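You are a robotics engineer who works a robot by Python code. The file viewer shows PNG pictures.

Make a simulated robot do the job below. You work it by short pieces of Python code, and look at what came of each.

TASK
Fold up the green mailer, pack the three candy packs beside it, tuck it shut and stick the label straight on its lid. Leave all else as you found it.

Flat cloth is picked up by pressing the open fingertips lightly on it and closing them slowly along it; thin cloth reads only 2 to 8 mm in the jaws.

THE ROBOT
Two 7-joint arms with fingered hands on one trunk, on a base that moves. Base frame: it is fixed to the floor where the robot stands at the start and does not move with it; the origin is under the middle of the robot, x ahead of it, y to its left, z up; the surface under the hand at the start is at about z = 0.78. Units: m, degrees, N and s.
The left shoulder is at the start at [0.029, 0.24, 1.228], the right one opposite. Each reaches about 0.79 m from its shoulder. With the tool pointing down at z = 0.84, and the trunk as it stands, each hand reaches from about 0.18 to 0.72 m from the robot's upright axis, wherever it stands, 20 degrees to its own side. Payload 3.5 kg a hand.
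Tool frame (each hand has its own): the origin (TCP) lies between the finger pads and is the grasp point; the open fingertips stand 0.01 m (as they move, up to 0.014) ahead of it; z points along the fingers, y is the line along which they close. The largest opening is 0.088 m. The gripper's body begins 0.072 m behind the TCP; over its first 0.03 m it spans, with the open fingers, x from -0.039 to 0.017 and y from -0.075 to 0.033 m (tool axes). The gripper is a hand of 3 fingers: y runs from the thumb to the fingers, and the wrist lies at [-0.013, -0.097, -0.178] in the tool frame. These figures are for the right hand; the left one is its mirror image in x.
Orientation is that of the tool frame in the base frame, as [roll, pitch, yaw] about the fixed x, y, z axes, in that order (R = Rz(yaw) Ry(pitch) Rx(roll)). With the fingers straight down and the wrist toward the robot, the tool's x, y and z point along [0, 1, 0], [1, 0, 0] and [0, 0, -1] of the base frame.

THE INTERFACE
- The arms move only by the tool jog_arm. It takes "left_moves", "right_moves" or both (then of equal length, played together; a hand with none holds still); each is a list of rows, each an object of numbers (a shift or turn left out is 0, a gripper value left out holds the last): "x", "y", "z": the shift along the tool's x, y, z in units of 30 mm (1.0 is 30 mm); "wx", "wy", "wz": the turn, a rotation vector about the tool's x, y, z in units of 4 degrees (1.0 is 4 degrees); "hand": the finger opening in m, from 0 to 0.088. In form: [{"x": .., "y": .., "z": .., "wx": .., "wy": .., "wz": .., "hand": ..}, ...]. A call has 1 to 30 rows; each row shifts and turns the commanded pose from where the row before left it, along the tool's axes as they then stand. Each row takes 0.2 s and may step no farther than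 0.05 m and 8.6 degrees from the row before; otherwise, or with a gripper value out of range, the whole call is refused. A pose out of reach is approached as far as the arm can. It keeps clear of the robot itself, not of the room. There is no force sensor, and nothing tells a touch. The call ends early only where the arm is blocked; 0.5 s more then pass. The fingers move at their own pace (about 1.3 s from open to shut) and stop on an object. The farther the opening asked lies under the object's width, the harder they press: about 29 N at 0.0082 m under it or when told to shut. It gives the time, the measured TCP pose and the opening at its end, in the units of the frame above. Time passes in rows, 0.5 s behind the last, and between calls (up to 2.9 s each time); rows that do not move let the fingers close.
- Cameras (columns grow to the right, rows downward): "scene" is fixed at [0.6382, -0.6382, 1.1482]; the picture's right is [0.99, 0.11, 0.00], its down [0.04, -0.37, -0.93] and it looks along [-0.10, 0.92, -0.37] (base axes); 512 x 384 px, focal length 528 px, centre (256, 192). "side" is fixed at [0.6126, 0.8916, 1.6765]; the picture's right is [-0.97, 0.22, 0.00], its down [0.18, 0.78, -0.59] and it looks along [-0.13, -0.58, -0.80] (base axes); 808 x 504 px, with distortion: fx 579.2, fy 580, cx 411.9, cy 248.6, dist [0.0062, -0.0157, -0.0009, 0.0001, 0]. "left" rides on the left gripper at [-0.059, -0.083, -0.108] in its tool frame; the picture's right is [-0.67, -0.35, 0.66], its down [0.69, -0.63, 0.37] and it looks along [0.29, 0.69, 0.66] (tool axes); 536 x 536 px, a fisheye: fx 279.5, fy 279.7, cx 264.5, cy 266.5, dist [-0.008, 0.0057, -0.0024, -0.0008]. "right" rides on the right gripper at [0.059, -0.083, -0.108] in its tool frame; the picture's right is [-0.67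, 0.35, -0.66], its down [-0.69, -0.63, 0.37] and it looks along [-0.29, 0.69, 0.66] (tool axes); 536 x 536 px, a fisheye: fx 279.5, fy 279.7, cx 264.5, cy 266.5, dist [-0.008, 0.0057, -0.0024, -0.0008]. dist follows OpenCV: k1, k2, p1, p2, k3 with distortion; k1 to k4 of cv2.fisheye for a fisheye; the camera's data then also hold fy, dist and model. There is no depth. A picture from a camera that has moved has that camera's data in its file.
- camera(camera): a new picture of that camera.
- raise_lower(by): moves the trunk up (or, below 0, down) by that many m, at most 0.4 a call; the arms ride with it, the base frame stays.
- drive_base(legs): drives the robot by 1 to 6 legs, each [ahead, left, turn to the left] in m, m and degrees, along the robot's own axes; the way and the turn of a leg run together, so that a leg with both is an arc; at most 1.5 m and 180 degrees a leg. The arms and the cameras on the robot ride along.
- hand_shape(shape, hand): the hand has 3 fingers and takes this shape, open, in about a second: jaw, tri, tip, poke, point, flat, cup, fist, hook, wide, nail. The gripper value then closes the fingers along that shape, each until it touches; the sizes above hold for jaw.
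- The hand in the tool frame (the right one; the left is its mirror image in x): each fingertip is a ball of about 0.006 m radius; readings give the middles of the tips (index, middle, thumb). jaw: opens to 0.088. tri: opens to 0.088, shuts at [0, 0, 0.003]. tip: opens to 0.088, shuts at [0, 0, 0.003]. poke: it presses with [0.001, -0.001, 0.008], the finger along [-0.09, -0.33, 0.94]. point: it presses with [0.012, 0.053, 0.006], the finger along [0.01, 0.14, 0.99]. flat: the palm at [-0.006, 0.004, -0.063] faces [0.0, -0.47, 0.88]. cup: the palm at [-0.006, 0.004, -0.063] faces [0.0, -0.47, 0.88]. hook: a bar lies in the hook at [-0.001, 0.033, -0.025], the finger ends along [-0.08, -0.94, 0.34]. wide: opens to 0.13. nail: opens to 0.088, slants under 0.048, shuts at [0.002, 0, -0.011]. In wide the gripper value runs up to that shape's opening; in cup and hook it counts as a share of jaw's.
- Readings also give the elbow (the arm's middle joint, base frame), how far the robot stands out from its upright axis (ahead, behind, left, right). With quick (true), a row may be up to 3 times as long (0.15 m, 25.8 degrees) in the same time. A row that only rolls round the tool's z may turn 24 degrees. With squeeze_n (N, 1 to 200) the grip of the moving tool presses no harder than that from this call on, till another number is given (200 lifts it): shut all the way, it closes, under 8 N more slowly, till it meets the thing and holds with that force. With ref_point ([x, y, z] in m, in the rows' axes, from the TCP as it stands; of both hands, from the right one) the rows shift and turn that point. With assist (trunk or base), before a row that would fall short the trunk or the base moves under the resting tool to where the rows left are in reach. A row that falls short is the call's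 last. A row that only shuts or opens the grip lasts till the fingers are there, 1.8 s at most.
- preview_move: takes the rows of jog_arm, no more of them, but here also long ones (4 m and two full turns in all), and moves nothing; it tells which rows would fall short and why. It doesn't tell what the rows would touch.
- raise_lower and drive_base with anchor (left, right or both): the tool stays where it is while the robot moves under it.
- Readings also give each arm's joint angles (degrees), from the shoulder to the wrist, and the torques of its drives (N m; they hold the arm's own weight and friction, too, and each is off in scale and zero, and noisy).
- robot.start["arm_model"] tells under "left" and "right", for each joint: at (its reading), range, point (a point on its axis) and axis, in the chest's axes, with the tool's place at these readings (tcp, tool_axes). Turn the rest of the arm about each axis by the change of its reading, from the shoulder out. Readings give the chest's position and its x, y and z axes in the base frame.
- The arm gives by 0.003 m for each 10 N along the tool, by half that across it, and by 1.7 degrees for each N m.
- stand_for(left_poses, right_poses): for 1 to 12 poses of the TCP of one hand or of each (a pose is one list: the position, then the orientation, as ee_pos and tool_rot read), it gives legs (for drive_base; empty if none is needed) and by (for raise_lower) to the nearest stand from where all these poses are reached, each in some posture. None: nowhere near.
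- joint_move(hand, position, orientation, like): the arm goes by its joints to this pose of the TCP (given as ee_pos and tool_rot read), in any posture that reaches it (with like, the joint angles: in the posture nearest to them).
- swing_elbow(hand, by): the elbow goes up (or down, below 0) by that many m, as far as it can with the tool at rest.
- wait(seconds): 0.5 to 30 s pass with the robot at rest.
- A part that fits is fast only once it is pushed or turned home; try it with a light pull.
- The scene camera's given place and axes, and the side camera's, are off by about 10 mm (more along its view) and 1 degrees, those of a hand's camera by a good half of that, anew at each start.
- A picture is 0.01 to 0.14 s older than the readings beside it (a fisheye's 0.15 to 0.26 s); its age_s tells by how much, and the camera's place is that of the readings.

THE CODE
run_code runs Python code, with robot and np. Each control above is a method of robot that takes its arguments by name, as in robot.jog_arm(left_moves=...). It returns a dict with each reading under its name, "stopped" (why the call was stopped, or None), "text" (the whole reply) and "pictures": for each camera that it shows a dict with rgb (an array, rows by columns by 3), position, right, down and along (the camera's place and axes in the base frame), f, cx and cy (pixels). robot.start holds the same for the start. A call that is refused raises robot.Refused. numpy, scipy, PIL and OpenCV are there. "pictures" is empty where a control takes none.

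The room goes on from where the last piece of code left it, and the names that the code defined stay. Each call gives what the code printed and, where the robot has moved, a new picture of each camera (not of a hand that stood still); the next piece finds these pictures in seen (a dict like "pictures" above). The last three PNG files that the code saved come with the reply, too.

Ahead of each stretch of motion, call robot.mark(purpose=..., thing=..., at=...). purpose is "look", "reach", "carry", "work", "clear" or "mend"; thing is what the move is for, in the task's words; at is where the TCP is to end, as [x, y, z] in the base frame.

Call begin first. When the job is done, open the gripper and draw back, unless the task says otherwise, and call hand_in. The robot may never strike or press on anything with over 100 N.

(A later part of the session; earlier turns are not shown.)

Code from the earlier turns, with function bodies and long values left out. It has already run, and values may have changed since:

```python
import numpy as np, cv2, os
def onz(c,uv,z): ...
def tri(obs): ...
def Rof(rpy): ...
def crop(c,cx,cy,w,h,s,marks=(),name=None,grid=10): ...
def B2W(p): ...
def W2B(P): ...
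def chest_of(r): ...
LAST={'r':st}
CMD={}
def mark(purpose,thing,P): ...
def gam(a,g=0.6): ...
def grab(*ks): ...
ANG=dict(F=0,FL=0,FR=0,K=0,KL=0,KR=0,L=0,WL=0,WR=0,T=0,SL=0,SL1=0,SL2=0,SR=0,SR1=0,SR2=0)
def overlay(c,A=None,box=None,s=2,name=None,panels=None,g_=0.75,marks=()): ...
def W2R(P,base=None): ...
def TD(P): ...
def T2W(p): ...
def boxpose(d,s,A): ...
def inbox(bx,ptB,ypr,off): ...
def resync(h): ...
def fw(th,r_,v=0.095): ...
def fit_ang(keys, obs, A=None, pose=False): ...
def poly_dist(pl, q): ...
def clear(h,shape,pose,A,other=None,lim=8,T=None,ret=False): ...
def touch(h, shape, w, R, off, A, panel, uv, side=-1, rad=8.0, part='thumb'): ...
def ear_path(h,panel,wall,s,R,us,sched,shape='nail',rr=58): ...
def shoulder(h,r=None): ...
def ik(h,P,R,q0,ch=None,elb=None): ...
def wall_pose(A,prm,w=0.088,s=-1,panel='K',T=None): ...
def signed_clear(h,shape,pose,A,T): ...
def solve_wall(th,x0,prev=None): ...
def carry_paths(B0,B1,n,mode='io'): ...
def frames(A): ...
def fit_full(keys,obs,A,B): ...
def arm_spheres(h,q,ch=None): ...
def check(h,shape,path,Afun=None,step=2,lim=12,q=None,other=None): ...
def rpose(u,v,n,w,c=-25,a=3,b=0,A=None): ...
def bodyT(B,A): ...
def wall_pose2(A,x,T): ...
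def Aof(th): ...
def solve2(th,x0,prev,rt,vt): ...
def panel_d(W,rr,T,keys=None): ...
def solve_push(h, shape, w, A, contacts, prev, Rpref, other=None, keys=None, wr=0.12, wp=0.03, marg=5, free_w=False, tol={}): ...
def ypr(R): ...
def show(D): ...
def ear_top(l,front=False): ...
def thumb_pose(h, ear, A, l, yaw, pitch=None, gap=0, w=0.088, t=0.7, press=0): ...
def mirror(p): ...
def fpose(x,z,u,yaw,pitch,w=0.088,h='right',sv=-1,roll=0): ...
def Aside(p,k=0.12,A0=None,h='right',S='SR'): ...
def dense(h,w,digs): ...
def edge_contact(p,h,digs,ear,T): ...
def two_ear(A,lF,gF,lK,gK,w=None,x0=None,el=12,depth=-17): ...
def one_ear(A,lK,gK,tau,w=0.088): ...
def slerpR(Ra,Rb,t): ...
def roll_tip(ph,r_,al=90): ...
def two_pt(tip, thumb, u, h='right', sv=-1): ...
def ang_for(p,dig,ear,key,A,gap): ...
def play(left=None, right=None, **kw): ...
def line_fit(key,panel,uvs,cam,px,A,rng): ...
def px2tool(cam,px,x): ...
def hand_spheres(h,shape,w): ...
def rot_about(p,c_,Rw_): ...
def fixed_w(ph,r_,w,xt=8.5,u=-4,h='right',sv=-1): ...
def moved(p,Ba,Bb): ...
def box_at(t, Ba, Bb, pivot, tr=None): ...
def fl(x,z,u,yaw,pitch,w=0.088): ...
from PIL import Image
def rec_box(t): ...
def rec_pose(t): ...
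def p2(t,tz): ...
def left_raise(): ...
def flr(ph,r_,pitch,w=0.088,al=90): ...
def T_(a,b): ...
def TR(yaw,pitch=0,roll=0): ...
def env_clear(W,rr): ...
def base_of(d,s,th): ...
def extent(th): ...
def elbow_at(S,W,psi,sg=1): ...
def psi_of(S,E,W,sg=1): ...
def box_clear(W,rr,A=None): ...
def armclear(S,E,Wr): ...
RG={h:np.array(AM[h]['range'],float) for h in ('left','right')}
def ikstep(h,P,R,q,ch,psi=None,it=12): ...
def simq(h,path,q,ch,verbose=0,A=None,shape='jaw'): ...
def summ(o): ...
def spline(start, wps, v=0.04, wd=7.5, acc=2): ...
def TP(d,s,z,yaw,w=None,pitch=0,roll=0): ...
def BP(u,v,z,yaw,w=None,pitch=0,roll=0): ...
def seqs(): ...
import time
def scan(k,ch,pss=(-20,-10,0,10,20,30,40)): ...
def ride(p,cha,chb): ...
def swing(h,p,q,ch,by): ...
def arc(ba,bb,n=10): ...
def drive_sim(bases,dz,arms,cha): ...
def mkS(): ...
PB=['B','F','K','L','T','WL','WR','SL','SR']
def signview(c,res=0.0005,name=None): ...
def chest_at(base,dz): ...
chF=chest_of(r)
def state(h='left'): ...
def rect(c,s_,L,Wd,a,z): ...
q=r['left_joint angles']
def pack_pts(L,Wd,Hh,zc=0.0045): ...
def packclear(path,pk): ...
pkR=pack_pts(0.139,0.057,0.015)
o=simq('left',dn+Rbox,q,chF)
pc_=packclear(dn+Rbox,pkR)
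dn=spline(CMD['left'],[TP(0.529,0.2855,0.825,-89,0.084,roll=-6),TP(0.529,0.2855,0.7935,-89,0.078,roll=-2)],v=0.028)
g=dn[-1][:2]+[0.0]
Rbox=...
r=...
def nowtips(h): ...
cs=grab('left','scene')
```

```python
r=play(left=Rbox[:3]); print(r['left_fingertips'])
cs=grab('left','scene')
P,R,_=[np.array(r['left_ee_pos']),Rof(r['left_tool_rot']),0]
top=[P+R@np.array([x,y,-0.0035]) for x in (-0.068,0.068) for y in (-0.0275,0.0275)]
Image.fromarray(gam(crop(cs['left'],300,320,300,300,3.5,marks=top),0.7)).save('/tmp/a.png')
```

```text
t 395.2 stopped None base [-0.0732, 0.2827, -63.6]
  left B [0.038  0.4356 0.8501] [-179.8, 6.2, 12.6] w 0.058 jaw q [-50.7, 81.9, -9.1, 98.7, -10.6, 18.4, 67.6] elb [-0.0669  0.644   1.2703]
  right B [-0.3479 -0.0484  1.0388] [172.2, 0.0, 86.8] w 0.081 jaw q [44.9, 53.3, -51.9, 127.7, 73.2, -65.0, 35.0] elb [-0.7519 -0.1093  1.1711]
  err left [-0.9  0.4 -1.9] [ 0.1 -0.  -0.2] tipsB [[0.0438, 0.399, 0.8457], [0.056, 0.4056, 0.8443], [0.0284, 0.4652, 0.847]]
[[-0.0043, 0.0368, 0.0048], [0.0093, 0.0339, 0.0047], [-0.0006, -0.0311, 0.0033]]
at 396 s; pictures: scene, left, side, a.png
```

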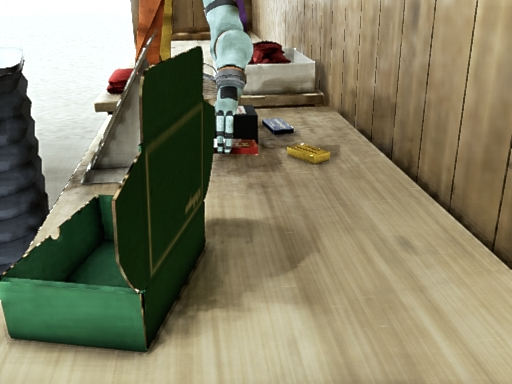

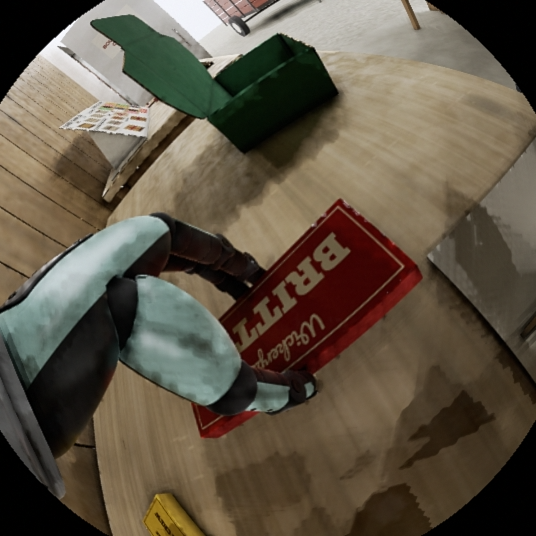

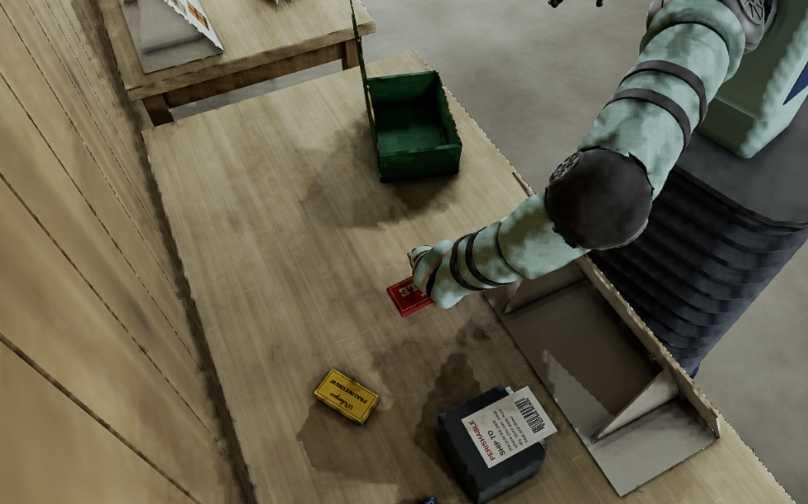

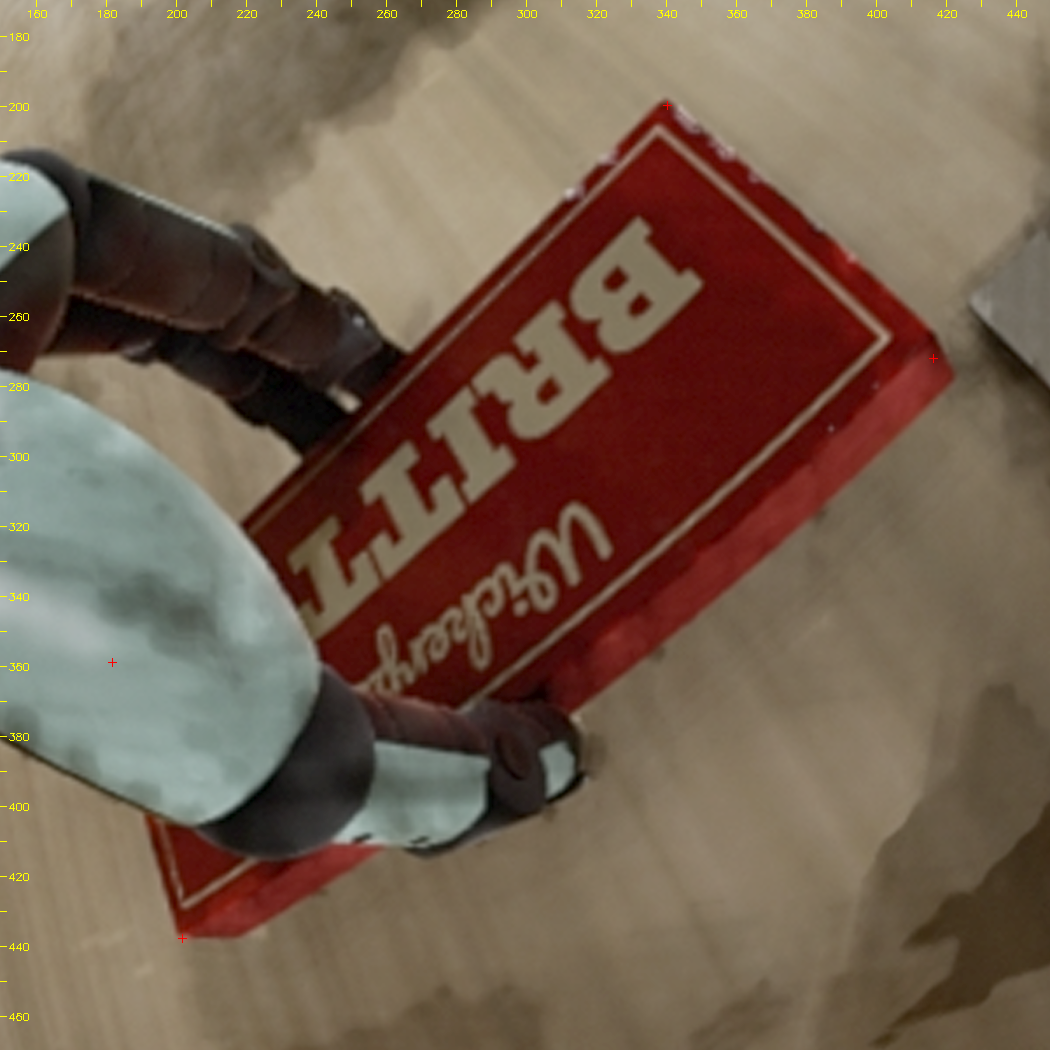

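```python
r=play(left=Rbox[3:]); print(r['left_fingertips']); state()
cs=grab('left','scene','side','right')
overlay(cs['left'],ANG,name='/tmp/o3.png',panels=PB+['SL2','SR2'],g_=0.6)
```

```text
t 402.0 stopped None base [-0.0732, 0.2827, -63.6]
  left B [ 0.0018 -0.059   0.8675] [-180.0, 2.2, -3.9] w 0.0581 jaw q [79.8, 45.1, -124.2, 69.5, -15.7, 3.3, 128.4] elb [-0.0064  0.2272  1.2633]
  right B [-0.3486 -0.0478  1.0387] [172.2, 0.0, 86.8] w 0.081 jaw q [45.1, 53.6, -51.7, 128.4, 73.4, -65.4, 35.6] elb [-0.7519 -0.1083  1.1684]
  err left [ 0.8  1.  -0.5] [ 0.  -0.2  0.1] tipsB [[-0.0028, -0.0958, 0.8629], [0.0113, -0.0928, 0.864], [0.0019, -0.027, 0.8641]]
[[-0.0043, 0.0368, 0.0048], [0.0098, 0.0338, 0.0031], [0.0002, -0.032, 0.0034]]
0 [ 0.351 -0.199  0.868] [79, 45, -124, 69, -16, 4, 128] e=0 psi=49 asign=197 abox=29 hsign=321 hdisp=581 hbox=26 htab=78 dq=1
elbow [0.426 0.078 1.263]
at 404 s; pictures: scene, left, side, o3.png
```

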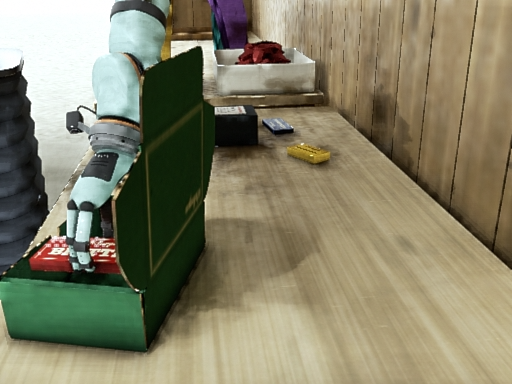

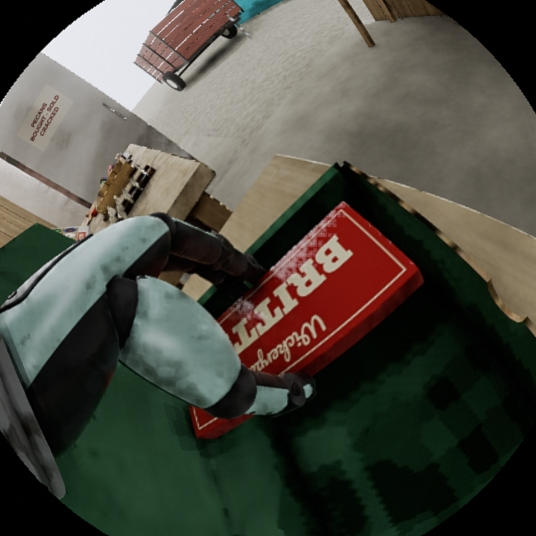

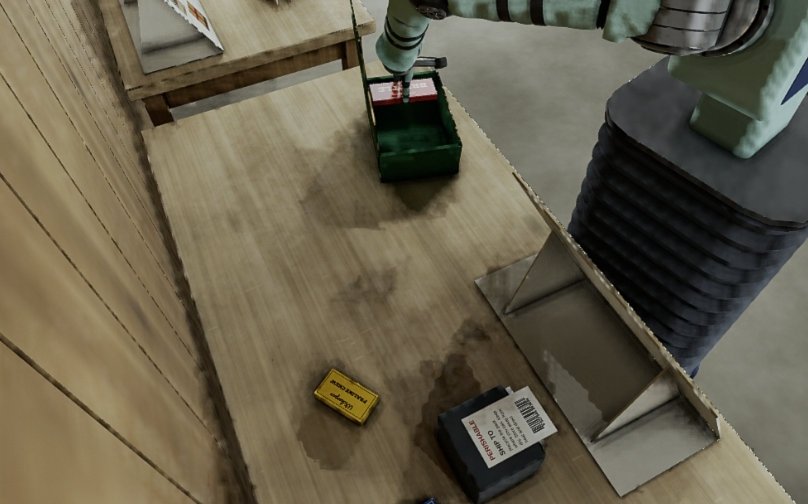

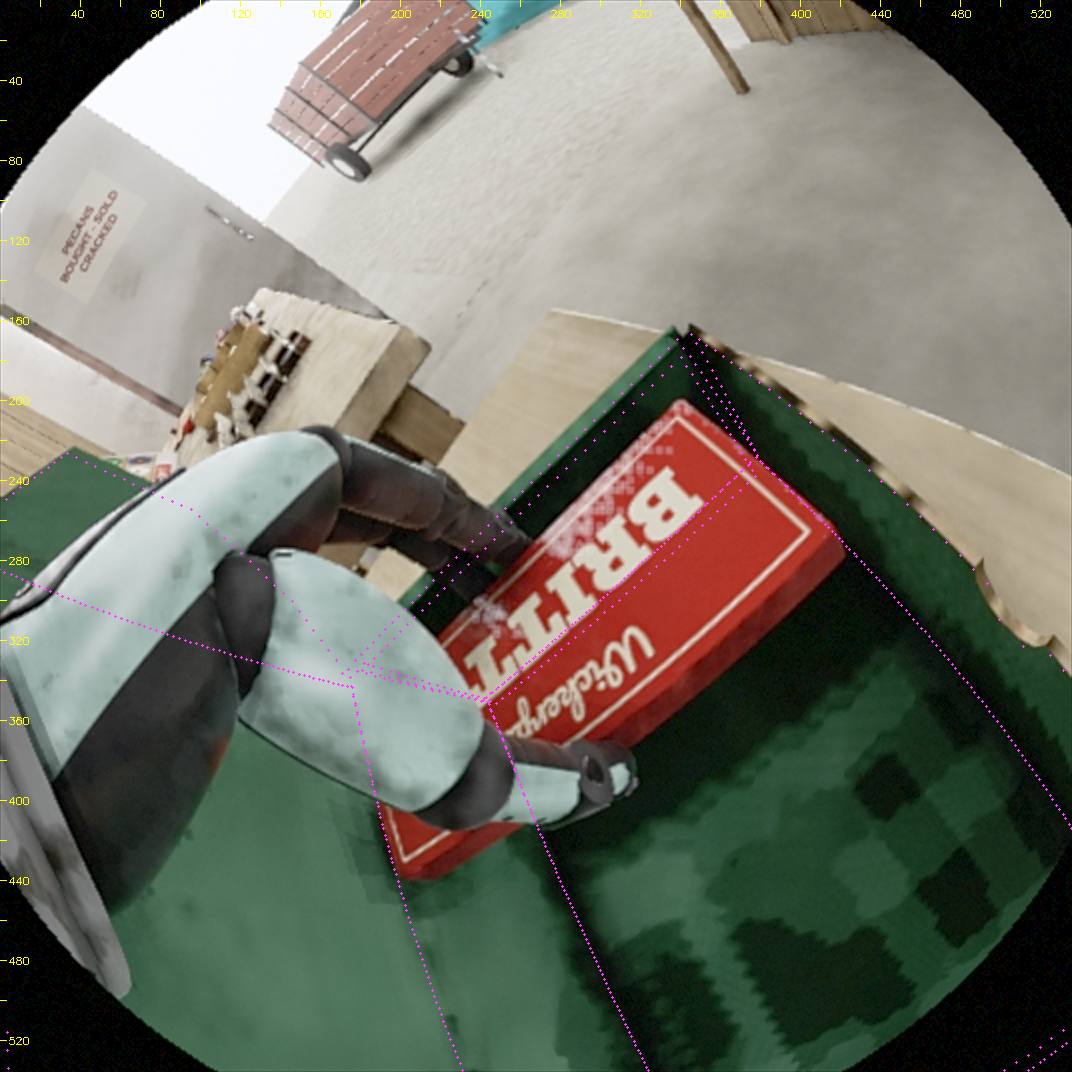

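```python
q=r['left_joint angles']
put=spline(CMD['left'],[BP(0.003,-0.062,0.83,-90,roll=-2),BP(0.003,-0.062,0.7965,-90,roll=-2)],v=0.025)
rel=put[-1][:2]+[0.066]
toB=spline(rel,[BP(0.002,-0.058,0.84,-90,0.066,roll=-2),BP(-0.005,-0.03,0.885,-90,0.066,roll=-2),BP(-0.012,0.10,0.90,-90,0.08,roll=-5),BP(0.0,0.23,0.90,-80,0.08,roll=-10),TP(0.57,0.21,0.905,-70,0.08,roll=-8),TP(0.68,0.39,0.915,-28,0.08),TP(0.70,0.57,0.905,0,0.08),TP(0.697,0.609,0.875,2.5,0.08)])
dnB=spline(toB[-1],[TP(0.697,0.609,0.795,2.5,0.078)],v=0.028)
pth=put+[rel]+toB+dnB
o=simq('left',pth,q,chF)
for i,(x,p) in enumerate(zip(o,pth)): print(i,np.round(TD(p[0]),3),np.round(x['q']).astype(int).tolist(),' '.join(f'{k}={x[k]:.0f}' for k in ('e','psi','asign','abox','hsign','hdisp','hbox','dq')))
play(left=pth,preview=True);
```

```text
0 [ 0.35 -0.2   0.86] [78, 44, -123, 67, -16, 4, 128] e=0 psi=48 asign=194 abox=30 hsign=322 hdisp=580 hbox=27 dq=3
1 [ 0.351 -0.202  0.843] [74, 42, -120, 62, -17, 5, 126] e=0 psi=46 asign=182 abox=28 hsign=324 hdisp=576 hbox=23 dq=4
2 [ 0.351 -0.202  0.822] [70, 40, -117, 57, -19, 7, 124] e=0 psi=44 asign=168 abox=27 hsign=325 hdisp=571 hbox=20 dq=5
3 [ 0.351 -0.202  0.805] [66, 38, -114, 52, -20, 9, 121] e=0 psi=41 asign=156 abox=26 hsign=325 hdisp=567 hbox=20 dq=5
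4 [ 0.351 -0.202  0.796] [65, 36, -113, 50, -20, 10, 120] e=0 psi=40 asign=150 abox=25 hsign=326 hdisp=566 hbox=20 dq=3
5 [ 0.351 -0.202  0.796] [65, 36, -113, 50, -20, 10, 120] e=0 psi=40 asign=150 abox=25 hsign=326 hdisp=566 hbox=6 dq=0
6 [ 0.351 -0.201  0.812] [68, 39, -115, 55, -19, 8, 123] e=0 psi=42 asign=161 abox=26 hsign=324 hdisp=568 hbox=6 dq=5
7 [ 0.351 -0.197  0.843] [74, 43, -120, 64, -18, 4, 127] e=0 psi=46 asign=182 abox=29 hsign=319 hdisp=572 hbox=12 dq=9
8 [ 0.352 -0.176  0.88 ] [82, 49, -126, 77, -16, -1, 130] e=0 psi=50 asign=206 abox=36 hsign=298 hdisp=564 hbox=33 dq=14
9 [ 0.358 -0.147  0.891] [84, 55, -127, 86, -16, -4, 130] e=0 psi=50 asign=210 abox=37 hsign=270 hdisp=539 hbox=34 dq=8
10 [ 0.367 -0.108  0.897] [83, 62, -127, 94, -17, -7, 129] e=0 psi=49 asign=209 abox=40 hsign=233 hdisp=504 hbox=36 dq=8
11 [ 0.378 -0.065  0.9  ] [81, 69, -127, 101, -20, -9, 127] e=0 psi=48 asign=181 abox=59 hsign=194 hdisp=466 hbox=36 dq=7
12 [ 0.388 -0.026  0.9  ] [77, 76, -125, 107, -23, -10, 127] e=0 psi=48 asign=153 abox=79 hsign=158 hdisp=429 hbox=46 dq=7
13 [0.402 0.012 0.9  ] [71, 83, -121, 111, -27, -10, 127] e=0 psi=47 asign=123 abox=96 hsign=125 hdisp=391 hbox=35 dq=7
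14 [0.418 0.049 0.9  ] [61, 91, -112, 114, -33, -8, 129] e=0 psi=47 asign=101 abox=120 hsign=91 hdisp=356 hbox=43 dq=11
15 [0.435 0.083 0.9  ] [41, 96, -94, 115, -44, -5, 137] e=0 psi=47 asign=84 abox=149 hsign=61 hdisp=324 hbox=57 dq=19
16 [0.459 0.113 0.9  ] [20, 100, -76, 116, -55, -7, 149] e=0 psi=49 asign=78 abox=180 hsign=41 hdisp=296 hbox=61 dq=21
17 [0.49  0.14  0.901] [-14, 101, -42, 113, -72, -6, 167] e=0 psi=50 asign=89 abox=209 hsign=38 hdisp=274 hbox=83 dq=34
18 [0.523 0.165 0.903] [-44, 90, -6, 109, -79, 5, 165] e=0 psi=39 asign=110 abox=238 hsign=52 hdisp=250 hbox=113 dq=36
19 [0.554 0.192 0.904] [-51, 84, 4, 105, -76, 10, 157] e=0 psi=35 asign=128 abox=268 hsign=73 hdisp=228 hbox=149 dq=10
20 [0.578 0.221 0.906] [-57, 81, 9, 103, -74, 10, 157] e=0 psi=35 asign=137 abox=297 hsign=88 hdisp=207 hbox=189 dq=6
21 [0.601 0.25  0.907] [-63, 81, 12, 102, -79, 6, 169] e=0 psi=40 asign=143 abox=323 hsign=101 hdisp=183 hbox=229 dq=11
22 [0.624 0.28  0.91 ] [-63, 73, 17, 98, -85, 13, 169] e=7 psi=32 asign=146 abox=353 hsign=116 hdisp=159 hbox=271 dq=8
23 [0.645 0.311 0.912] [-63, 67, 22, 95, -90, 19, 169] e=14 psi=27 asign=141 abox=383 hsign=131 hdisp=134 hbox=312 dq=6
24 [0.663 0.343 0.914] [-63, 62, 26, 92, -93, 23, 169] e=21 psi=23 asign=134 abox=412 hsign=144 hdisp=110 hbox=332 dq=5
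25 [0.677 0.377 0.915] [-63, 57, 29, 88, -95, 26, 169] e=28 psi=19 asign=125 abox=443 hsign=156 hdisp=87 hbox=352 dq=5
26 [0.685 0.414 0.915] [-63, 53, 33, 86, -98, 29, 169] e=30 psi=15 asign=114 abox=472 hsign=165 hdisp=65 hbox=377 dq=5
27 [0.691 0.454 0.914] [-63, 49, 36, 83, -100, 31, 169] e=30 psi=13 asign=105 abox=502 hsign=168 hdisp=53 hbox=407 dq=4
28 [0.696 0.496 0.912] [-63, 47, 37, 78, -100, 32, 169] e=28 psi=12 asign=99 abox=513 hsign=168 hdisp=52 hbox=439 dq=4
29 [0.699 0.536 0.909] [-63, 46, 38, 73, -98, 31, 169] e=28 psi=13 asign=95 abox=514 hsign=168 hdisp=50 hbox=469 dq=5
30 [0.7   0.572 0.905] [-63, 46, 36, 67, -93, 29, 169] e=27 psi=16 asign=94 abox=513 hsign=167 hdisp=47 hbox=497 dq=6
31 [0.698 0.598 0.886] [-63, 50, 27, 62, -82, 21, 169] e=18 psi=25 asign=93 abox=511 hsign=162 hdisp=32 hbox=519 dq=11
32 [0.697 0.609 0.875] [-63, 53, 20, 60, -73, 16, 169] e=12 psi=33 asign=93 abox=509 hsign=160 hdisp=26 hbox=528 dq=9
33 [0.697 0.609 0.866] [-63, 56, 13, 60, -64, 10, 169] e=8 psi=41 asign=97 abox=507 hsign=160 hdisp=23 hbox=528 dq=9
34 [0.697 0.609 0.847] [-62, 58, 6, 60, -56, 5, 168] e=0 psi=47 asign=94 abox=504 hsign=160 hdisp=22 hbox=528 dq=8
35 [0.697 0.609 0.823] [-56, 55, 7, 54, -59, 8, 163] e=0 psi=41 asign=73 abox=496 hsign=164 hdisp=22 hbox=528 dq=6
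36 [0.697 0.609 0.804] [-51, 51, 9, 49, -61, 10, 158] e=0 psi=34 asign=54 abox=490 hsign=169 hdisp=22 hbox=528 dq=6
37 [0.697 0.609 0.795] [-48, 50, 11, 46, -61, 12, 154] e=0 psi=31 asign=45 abox=486 hsign=171 hdisp=22 hbox=528 dq=4
38 rows; left hand would fall short: row 12, 13, 14 (row 12: joint 1, 7 at its end (1 is at the shoulder); short by 0.036 m and 8.0 degrees; another posture of the arm reaches the last pose; with assist the robot looks for a place from which the rows are in reach)
left fingertips at the last pose, as now bent (base frame): [[0.578, 0.757, 0.788], [0.573, 0.769, 0.79], [0.513, 0.743, 0.791]]
at 406 s; pictures: scene, side
```

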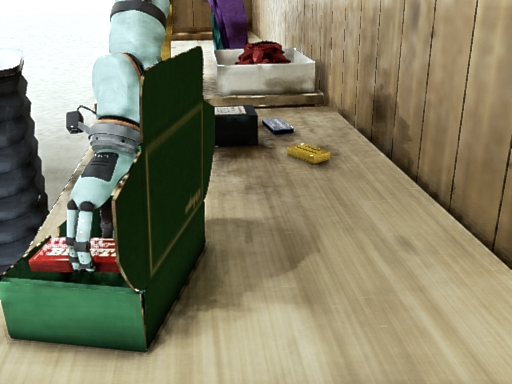

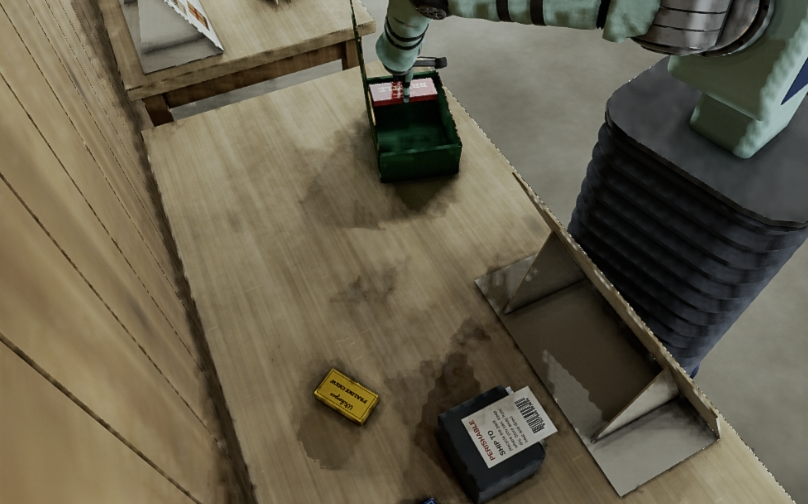

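```python
r=play(left=put+[rel]); print(r['left_fingertips'])
cs=grab('left')
overlay(cs['left'],ANG,name='/tmp/o3.png',panels=PB+['SL2','SR2'],g_=0.6)
```

```text
t 410.7 stopped None base [-0.0732, 0.2827, -63.6]
  left B [ 0.003  -0.0621  0.7952] [179.9, 2.1, -3.9] w 0.0624 jaw q [65.5, 37.1, -113.2, 51.1, -18.7, 9.1, 119.3] elb [-0.0326  0.2282  1.1842]
  right B [-0.3489 -0.048   1.0386] [172.1, 0.0, 86.9] w 0.081 jaw q [45.1, 53.6, -51.7, 128.3, 73.4, -65.4, 35.6] elb [-0.7519 -0.1083  1.1684]
  err left [-0.  -0.1 -1.3] [-0.1 -0.1  0.1] tipsB [[-0.0021, -0.0963, 0.7915], [0.011, -0.0989, 0.7913], [0.0043, -0.027, 0.7923]]
[[-0.0048, 0.0342, 0.0039], [0.0083, 0.0367, 0.0037], [0.0013, -0.0351, 0.0028]]
at 411 s; pictures: scene, left, side, o3.png
```

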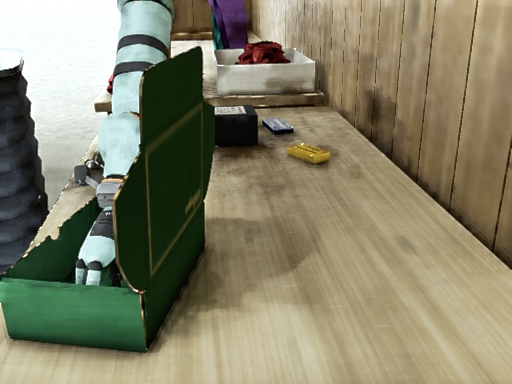

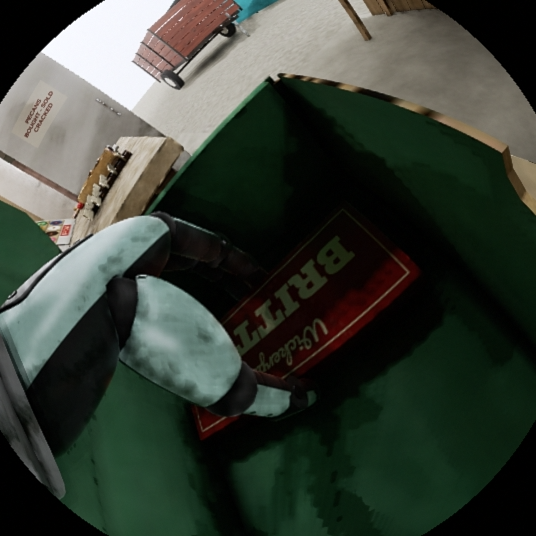

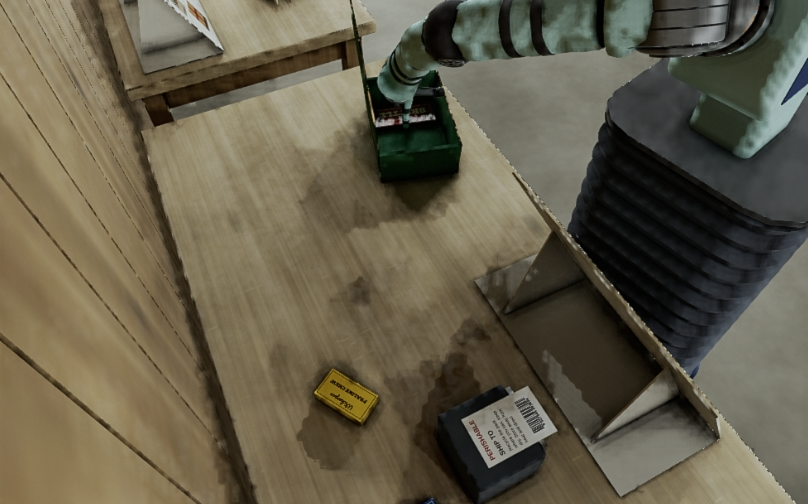

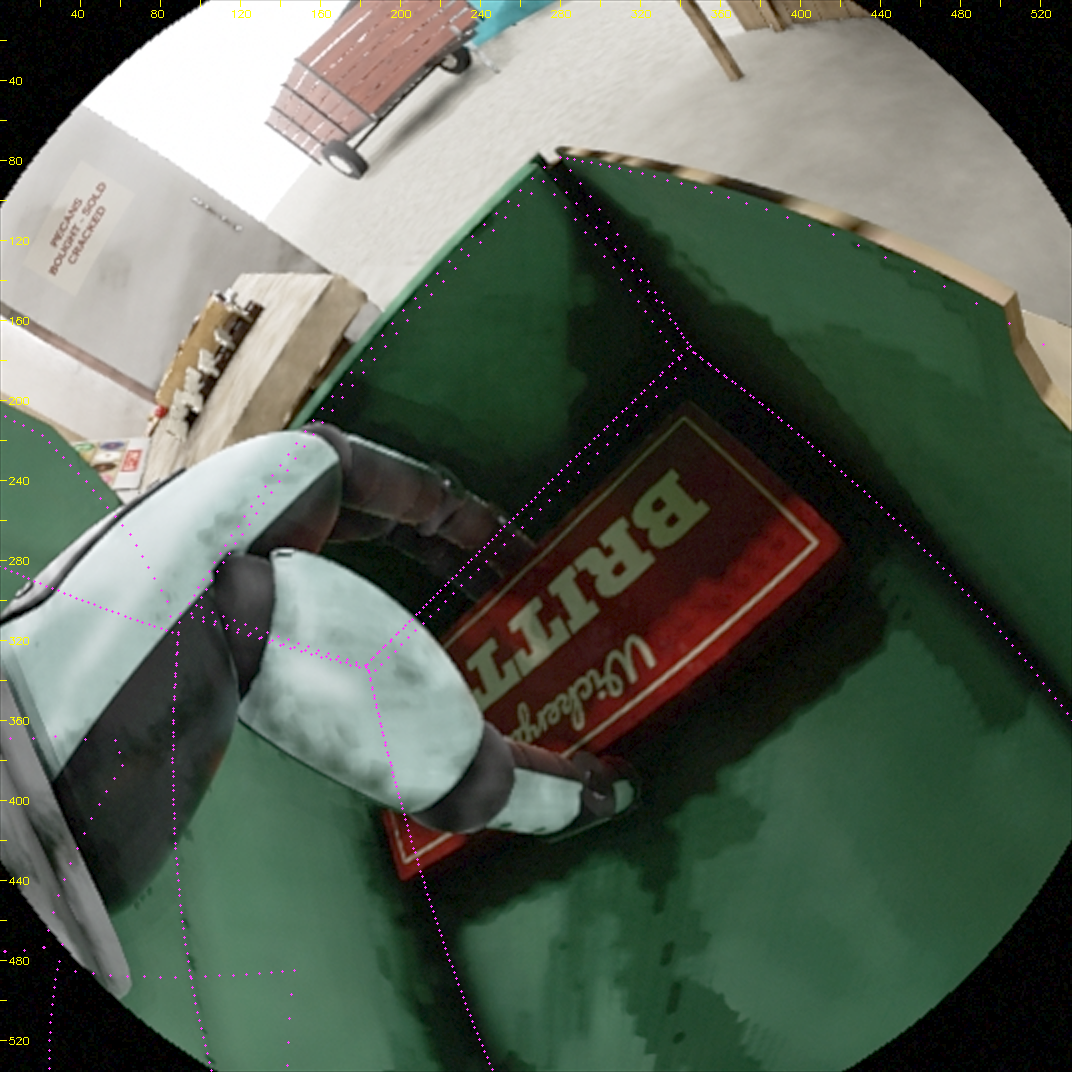

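```python
r=LAST['r']; chF=chest_of(r); q0=np.array(r['left_joint angles'])
def quick(path,q,ch,h='left'):
    c=0; mdq=0; me=0; ms=999; ml=99; qs=[]
    for p in path:
        qn,e=ikstep(h,p[0],p[1],q,ch,it=6); d=np.abs(qn-q).max(); q=qn; qs.append(q)
        mdq=max(mdq,d); me=max(me,e); ml=min(ml,np.minimum(q-RG[h][:,0],RG[h][:,1]-q).min()); c+=max(0,d-12)
        if e>15: return None
    for q_ in qs[len(qs)//3::3]+[qs[-1]]:
        Wa,ra=arm_spheres(h,q_,ch); ms=min(ms,env_clear(Wa,ra)['sign'].min())
    return dict(c=c,dq=mdq,e=me,sign=ms,lim=ml,q=q)
def mk_toB(x):
    return spline(CMD['left'],[BP(0.002,-0.058,0.84,-90,0.066,roll=-2),BP(-0.005,-0.03,0.885,-90+x[0]*.3,0.066,x[1]*.4,x[2]*.4),BP(-0.012,0.10,0.90,-90+x[0],0.08,x[1],x[2]),BP(0.01,0.23,0.90,-85+x[3],0.08,x[4],x[5]),TP(0.58+x[9],0.20,0.905,-70+x[6],0.08,x[7],x[8]),TP(0.68+x[9]*.5,0.39,0.915,-28+x[6]*.5,0.08,x[7]*.5,x[8]*.5),TP(0.70,0.57,0.905,0,0.08),TP(0.697,0.609,0.875,2.5,0.08)])
rng=np.random.default_rng(0); res=[]; t0=time.time()
while time.time()-t0<50:
    x=rng.uniform([-15,-5,-12,-20,-5,-20,-25,-10,-20,-0.02],[20,20,15,15,20,12,20,15,15,0.05])
    p=mk_toB(x); p=p+spline(p[-1],[TP(0.697,0.609,0.795,2.5,0.078)],v=0.04); o=quick(p,q0,chF)
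    if o and o['e']<2: res.append((o['c']*0.5+max(0,50-o['sign'])*2+max(0,10-o['lim'])*5+len(p),x,o))
res.sort(key=lambda t:t[0]); print(len(res))
for c,x,o in res[:8]: print(round(c),np.round(x,2).tolist(),{k:(np.round(v).astype(int).tolist() if k=='q' else round(float(v))) for k,v in o.items()})
```

```text
84
34 [-13.18, 0.57, -9.75, -14.73, -1.88, -8.05, -14.28, -9.89, -18.85, 0.05] {'c': 0, 'dq': 11, 'e': 0, 'sign': 103, 'lim': 25, 'q': [-14, 73, -109, 47, 108, 42, 60]}
34 [-12.81, 8.96, -11.5, -5.01, 5.38, -17.27, -21.31, 4.68, -19.86, 0.03] {'c': 0, 'dq': 12, 'e': 0, 'sign': 101, 'lim': 23, 'q': [-32, 73, -69, 47, 93, 29, 56]}
40 [5.4, 12.28, -11.98, -13.37, -4.85, -13.31, 3.71, -2.36, -13.19, 0.03] {'c': 13, 'dq': 15, 'e': 0, 'sign': 100, 'lim': 21, 'q': [-33, 73, -66, 47, 92, 28, 55]}
47 [-13.91, 4.48, 11.41, -15.29, -4.87, -4.57, -4.8, 0.95, -11.96, 0.03] {'c': 30, 'dq': 21, 'e': 0, 'sign': 97, 'lim': 11, 'q': [-38, 71, -55, 47, 87, 25, 56]}
49 [-10.67, 3.7, -8.96, -18.89, -2.42, -17.32, 16.84, 13.63, -11.92, 0.03] {'c': 26, 'dq': 19, 'e': 0, 'sign': 103, 'lim': 26, 'q': [-28, 74, -79, 47, 97, 33, 56]}
56 [-6.99, 14.32, 8.54, 3.24, -3.9, -5.98, -13.19, -8.46, -12.94, 0.02] {'c': 47, 'dq': 36, 'e': 0, 'sign': 97, 'lim': 13, 'q': [-37, 72, -56, 47, 88, 25, 56]}
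58 [-3.07, -3.63, -7.44, -10.1, 7.37, -11.58, -8.33, -9.57, -5.5, 0.03] {'c': 53, 'dq': 27, 'e': 0, 'sign': 100, 'lim': 19, 'q': [-33, 73, -67, 47, 93, 29, 56]}
67 [-11.25, 9.17, -9.41, -15.04, 15.02, -12.19, -22.24, 5.05, -14.87, -0.02] {'c': 7, 'dq': 15, 'e': 0, 'sign': 94, 'lim': 4, 'q': [-40, 70, -48, 47, 83, 22, 56]}
at 411 s; pictures: none, as the robot has not moved
```

```python
for k in (0,1):
    x=res[k][1]; p=mk_toB(x); p2=p+spline(p[-1],[TP(0.697,0.609,0.7955,2.5,0.078)],v=0.028)
    o=simq('left',p2,q0,chF); print(k,len(p),summ(o))
    if k==0:
        for i,(y,pp) in enumerate(zip(o,p2)):
            if i%2==0: print(i,np.round(TD(pp[0]),3),np.round(y['q']).astype(int).tolist(),' '.join(f'{k}={y[k]:.0f}' for k in ('psi','asign','abox','hsign','hdisp','hbox','dq')))
    play(left=p2,preview=True)
```

```text
0 30 e=0 asign=104 abox=14 hsign=71 hdisp=22 hbox=6 dq=11 lim=25 psi[40,131] |q6|>=4
0 [ 0.351 -0.201  0.812] [68, 39, -116, 55, -18, 8, 122] psi=43 asign=162 abox=26 hsign=324 hdisp=568 hbox=6 dq=4
2 [ 0.351 -0.178  0.879] [79, 50, -122, 75, -17, 4, 124] psi=46 asign=199 abox=27 hsign=303 hdisp=566 hbox=23 dq=11
4 [ 0.367 -0.111  0.896] [76, 64, -117, 88, -23, 9, 117] psi=42 asign=197 abox=14 hsign=244 hdisp=512 hbox=11 dq=7
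6 [ 0.387 -0.031  0.9  ] [68, 77, -110, 98, -27, 14, 106] psi=40 asign=169 abox=53 hsign=167 hdisp=435 hbox=21 dq=6
8 [0.421 0.042 0.9  ] [60, 89, -107, 106, -27, 13, 100] psi=44 asign=135 abox=93 hsign=100 hdisp=366 hbox=38 dq=6
10 [0.467 0.1   0.9  ] [44, 97, -96, 106, -19, 19, 88] psi=48 asign=130 abox=146 hsign=71 hdisp=313 hbox=52 dq=8
12 [0.543 0.141 0.902] [35, 100, -91, 93, -10, 33, 80] psi=55 asign=178 abox=207 hsign=116 hdisp=284 hbox=90 dq=8
14 [0.613 0.18  0.904] [32, 98, -93, 76, -7, 48, 78] psi=62 asign=199 abox=275 hsign=175 hdisp=246 hbox=163 dq=8
16 [0.645 0.231 0.907] [24, 101, -93, 74, 6, 48, 76] psi=70 asign=202 abox=331 hsign=192 hdisp=199 hbox=229 dq=9
18 [0.669 0.282 0.91 ] [15, 104, -94, 76, 26, 44, 69] psi=80 asign=207 abox=380 hsign=195 hdisp=156 hbox=292 dq=11
20 [0.69  0.336 0.914] [8, 106, -96, 78, 47, 43, 60] psi=90 asign=209 abox=421 hsign=198 hdisp=117 hbox=357 dq=10
22 [0.706 0.395 0.915] [2, 105, -99, 78, 66, 45, 54] psi=99 asign=209 abox=449 hsign=202 hdisp=83 hbox=398 dq=9
24 [0.709 0.465 0.913] [-3, 104, -103, 79, 84, 45, 49] psi=109 asign=198 abox=451 hsign=200 hdisp=63 hbox=436 dq=9
26 [0.702 0.539 0.909] [-8, 101, -107, 79, 99, 47, 47] psi=119 asign=175 abox=451 hsign=176 hdisp=53 hbox=477 dq=7
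28 [0.698 0.598 0.886] [-13, 93, -109, 71, 105, 48, 52] psi=127 asign=156 abox=446 hsign=162 hdisp=31 hbox=519 dq=6
30 [0.697 0.609 0.866] [-14, 88, -109, 65, 106, 48, 54] psi=129 asign=146 abox=443 hsign=160 hdisp=23 hbox=528 dq=2
32 [0.697 0.609 0.823] [-14, 80, -109, 56, 108, 45, 56] psi=130 asign=124 abox=435 hsign=164 hdisp=22 hbox=528 dq=6
34 [0.697 0.609 0.796] [-14, 74, -109, 47, 108, 42, 60] psi=131 asign=104 abox=431 hsign=171 hdisp=22 hbox=528 dq=3
35 rows; every row is in reach
left fingertips at the last pose, as now bent (base frame): [[0.583, 0.757, 0.79], [0.579, 0.77, 0.79], [0.504, 0.74, 0.791]]
1 30 e=0 asign=101 abox=16 hsign=70 hdisp=22 hbox=6 dq=12 lim=23 psi[31,112] |q6|>=3
35 rows; every row is in reach
left fingertips at the last pose, as now bent (base frame): [[0.583, 0.756, 0.79], [0.579, 0.77, 0.791], [0.505, 0.74, 0.792]]
at 415 s; pictures: scene, left, side
```

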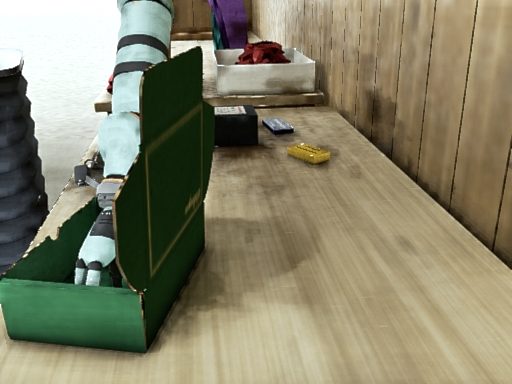

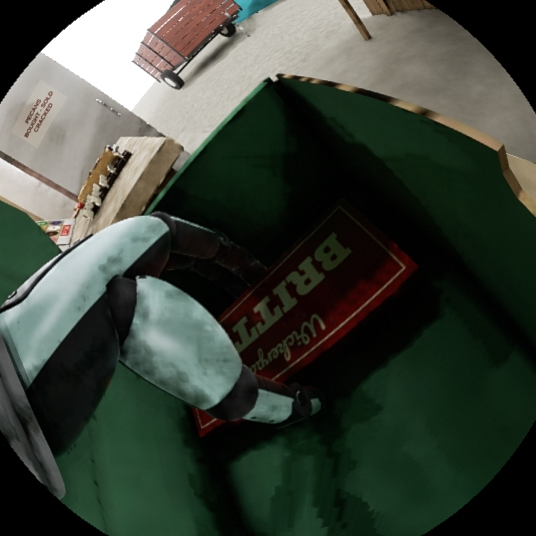

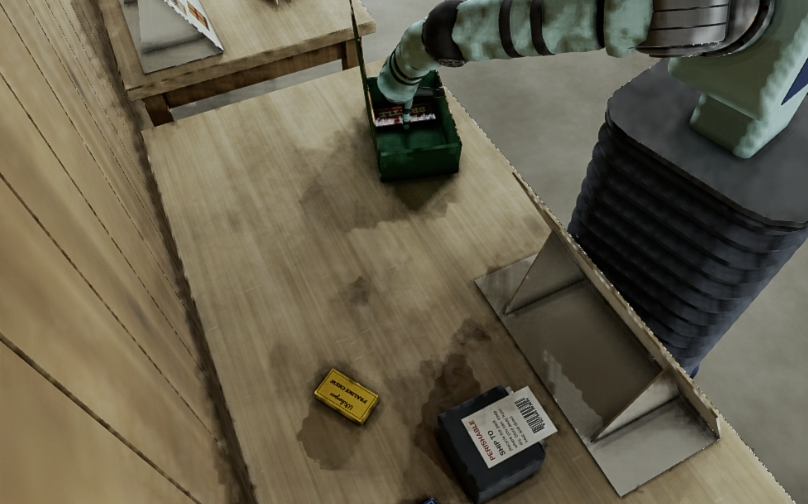

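```python
x=res[0][1]
toB=spline(CMD['left'],[BP(0.0,-0.058,0.84,-90,0.066,roll=-2),BP(-0.02,-0.03,0.885,-90+x[0]*.3,0.066,x[1]*.4,x[2]*.4),BP(-0.034,0.10,0.90,-90+x[0],0.08,x[1],x[2]),BP(0.005,0.23,0.90,-85+x[3],0.08,x[4],x[5]),TP(0.58+x[9],0.20,0.905,-70+x[6],0.08,x[7],x[8]),TP(0.68+x[9]*.5,0.39,0.915,-28+x[6]*.5,0.08,x[7]*.5,x[8]*.5),TP(0.70,0.57,0.91,0,0.08),TP(0.697,0.609,0.88,2.5,0.08)])
p2=toB+spline(toB[-1],[TP(0.697,0.609,0.7955,2.5,0.078)],v=0.028)
o=simq('left',p2,q0,chF); print(len(toB),summ(o),min(y['hbox'] for y in o[2:]),np.round(o[-1]['q']))
pv=play(left=p2,preview=True)
if 'every row' in pv['text'] and min(y['abox'] for y in o)>20 and min(y['asign'] for y in o)>70 and max(y['dq'] for y in o)<18:
    mark('reach','blue candy pack',T2W([0.697,0.609,0.7955]))
    r=play(left=toB); state()
    cs=grab('left','scene','side')
    Image.fromarray(gam(crop(cs['left'],330,350,340,340,3,marks=rect(0.697,0.609,0.12,0.055,92.5,0.794)),0.8)).save('/tmp/a.png')
```

```text
30 e=0 asign=104 abox=27 hsign=70 hdisp=22 hbox=6 dq=13 lim=23 psi[41,129] |q6|>=2 29.80415132559351 [ -16.   74. -106.   47.  107.   41.   59.]
35 rows; every row is in reach
left fingertips at the last pose, as now bent (base frame): [[0.583, 0.757, 0.79], [0.579, 0.77, 0.79], [0.505, 0.741, 0.791]]
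t 423.9 stopped None base [-0.0732, 0.2827, -63.6]
  left B [0.1025 0.8172 0.8776] [-179.9, -0.1, 105.4] w 0.0804 jaw q [-16.5, 90.3, -105.9, 67.2, 104.5, 46.9, 54.0] elb [-0.0298  0.6056  1.2682]
  right B [-0.3479 -0.047   1.0391] [172.2, 0.0, 86.8] w 0.081 jaw q [44.8, 53.3, -51.9, 127.6, 73.2, -64.9, 34.8] elb [-0.7513 -0.1078  1.1705]
  err left [ 2.2  2.9 -2.4] [0.1 0.1 0.1] tipsB [[0.147, 0.827, 0.8748], [0.1433, 0.8407, 0.8746], [0.0576, 0.8015, 0.876]]
0 [0.7   0.611 0.878] [-16, 90, -106, 68, 105, 47, 53] e=0 psi=127 asign=154 abox=451 hsign=163 hdisp=31 hbox=531 htab=89 dq=1
elbow [0.512 0.447 1.268]
at 426 s; pictures: scene, left, side, a.png
```

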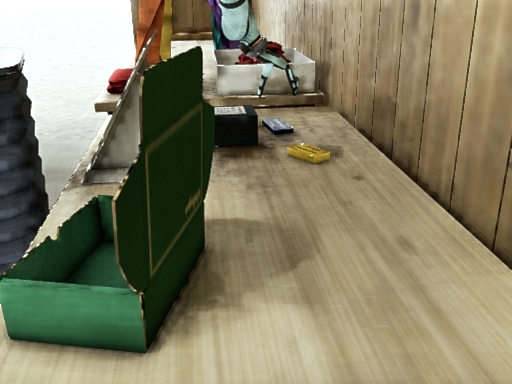

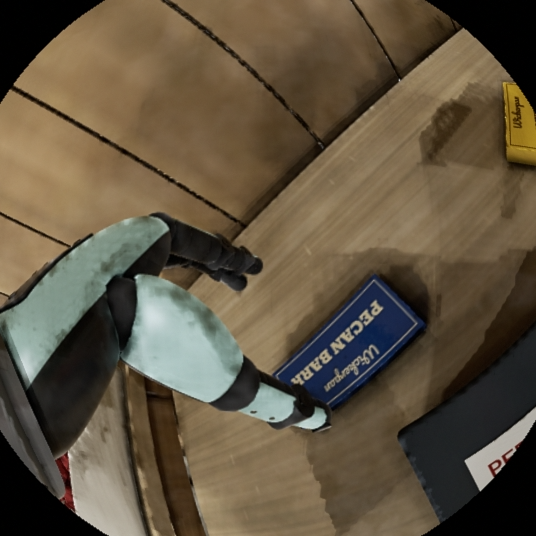

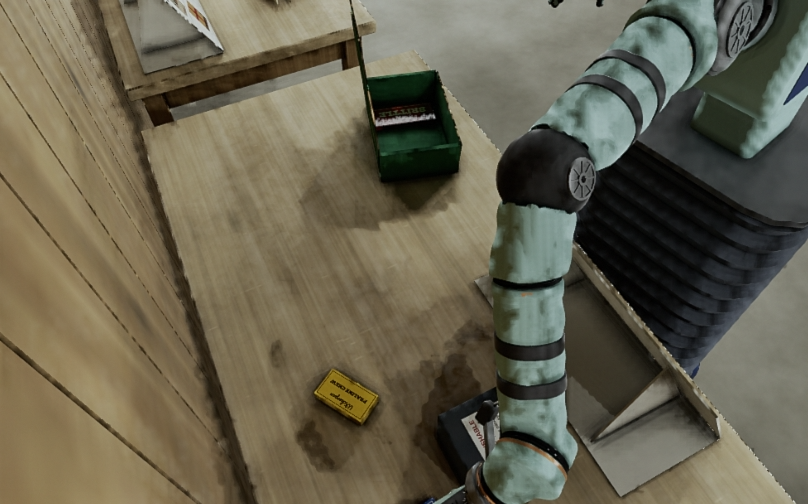

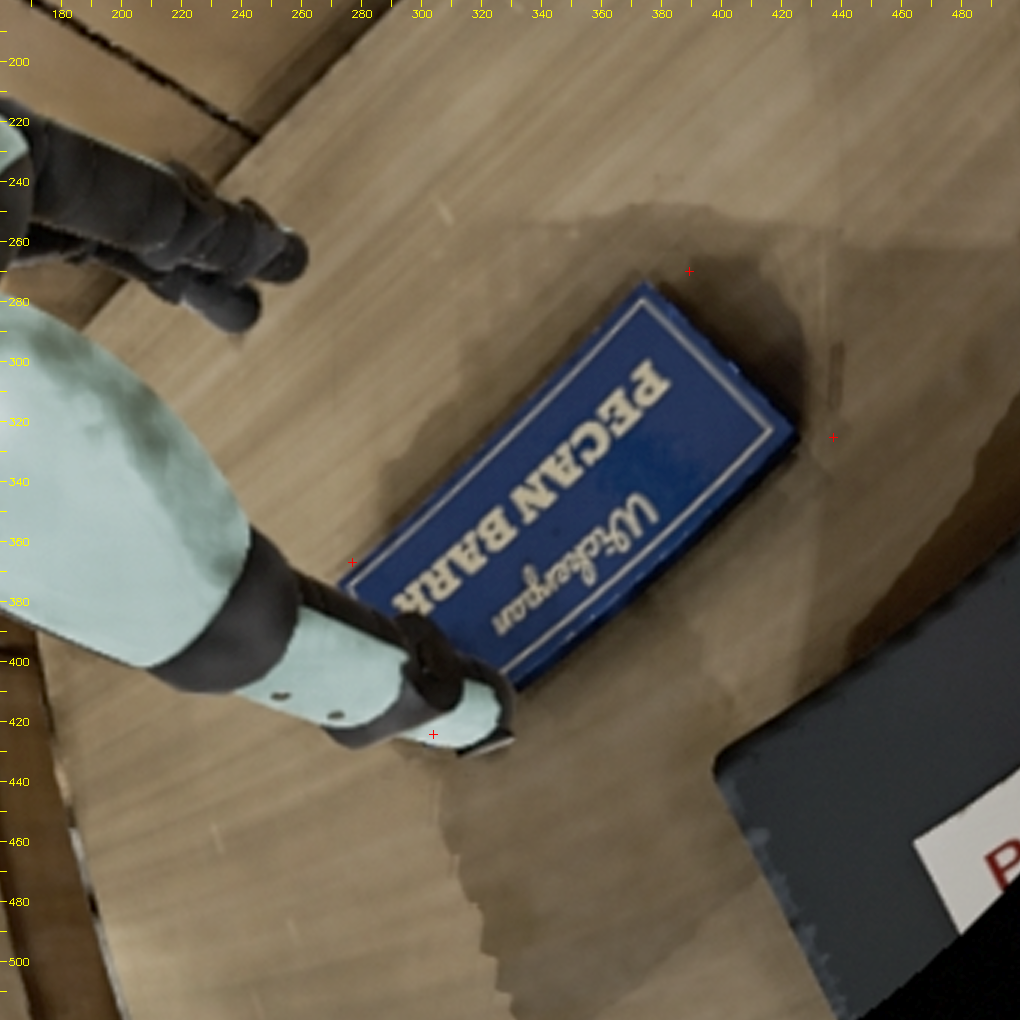

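```python
for z in (0.791,0.794):
    c3=TD([onz(cs['left'],p,z) for p in [(375,273),(425.5,324),(272,374)]]); print(z,np.round(c3,4).tolist(),'cen',(c3[1]+c3[2])/2,'L',np.linalg.norm(c3[0]-c3[2]),'W',np.linalg.norm(c3[0]-c3[1]),'ang',np.degrees(np.arctan2(*(c3[2]-c3[0])[1::-1])))
print('label far L',TD(onz(cs['left'],(464,460),0.857)),'disp corner',TD(onz(cs['left'],(398,435),0.855)))
Image.fromarray(gam(crop(cs['scene'],285,135,100,70,10),0.8)).save('/tmp/a.png')
o=tri([(cs['left'],(425.5,324)),(cs['scene'],(274,130.5))]); print(TD(o[0]),o[1])
o=tri([(cs['left'],(375,273)),(cs['scene'],(293,128.5))]); print(TD(o[0]),o[1])
```

```text
0.791 [[0.7349, 0.5603, 0.791], [0.6789, 0.5536, 0.791], [0.7205, 0.6796, 0.791]] cen [0.6997 0.6166 0.791 ] L 0.12022023940703075 W 0.05636563763443219 ang 96.87118520444851
0.794 [[0.7332, 0.5601, 0.794], [0.6781, 0.5535, 0.794], [0.7191, 0.6776, 0.794]] cen [0.6986 0.6155 0.794 ] L 0.11831655035906077 W 0.0554730870325055 ang 96.87118520444848
label far L [0.6022 0.5682 0.857 ] disp corner [0.6277 0.5881 0.855 ]
[0.6791 0.5535 0.7925] [array([-0.4, -0.7]), array([-0.2,  0.1])]
[0.732  0.5601 0.7944] [array([0.7, 0.9]), array([ 0.3, -0.1])]
at 426 s; pictures: a.png
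```

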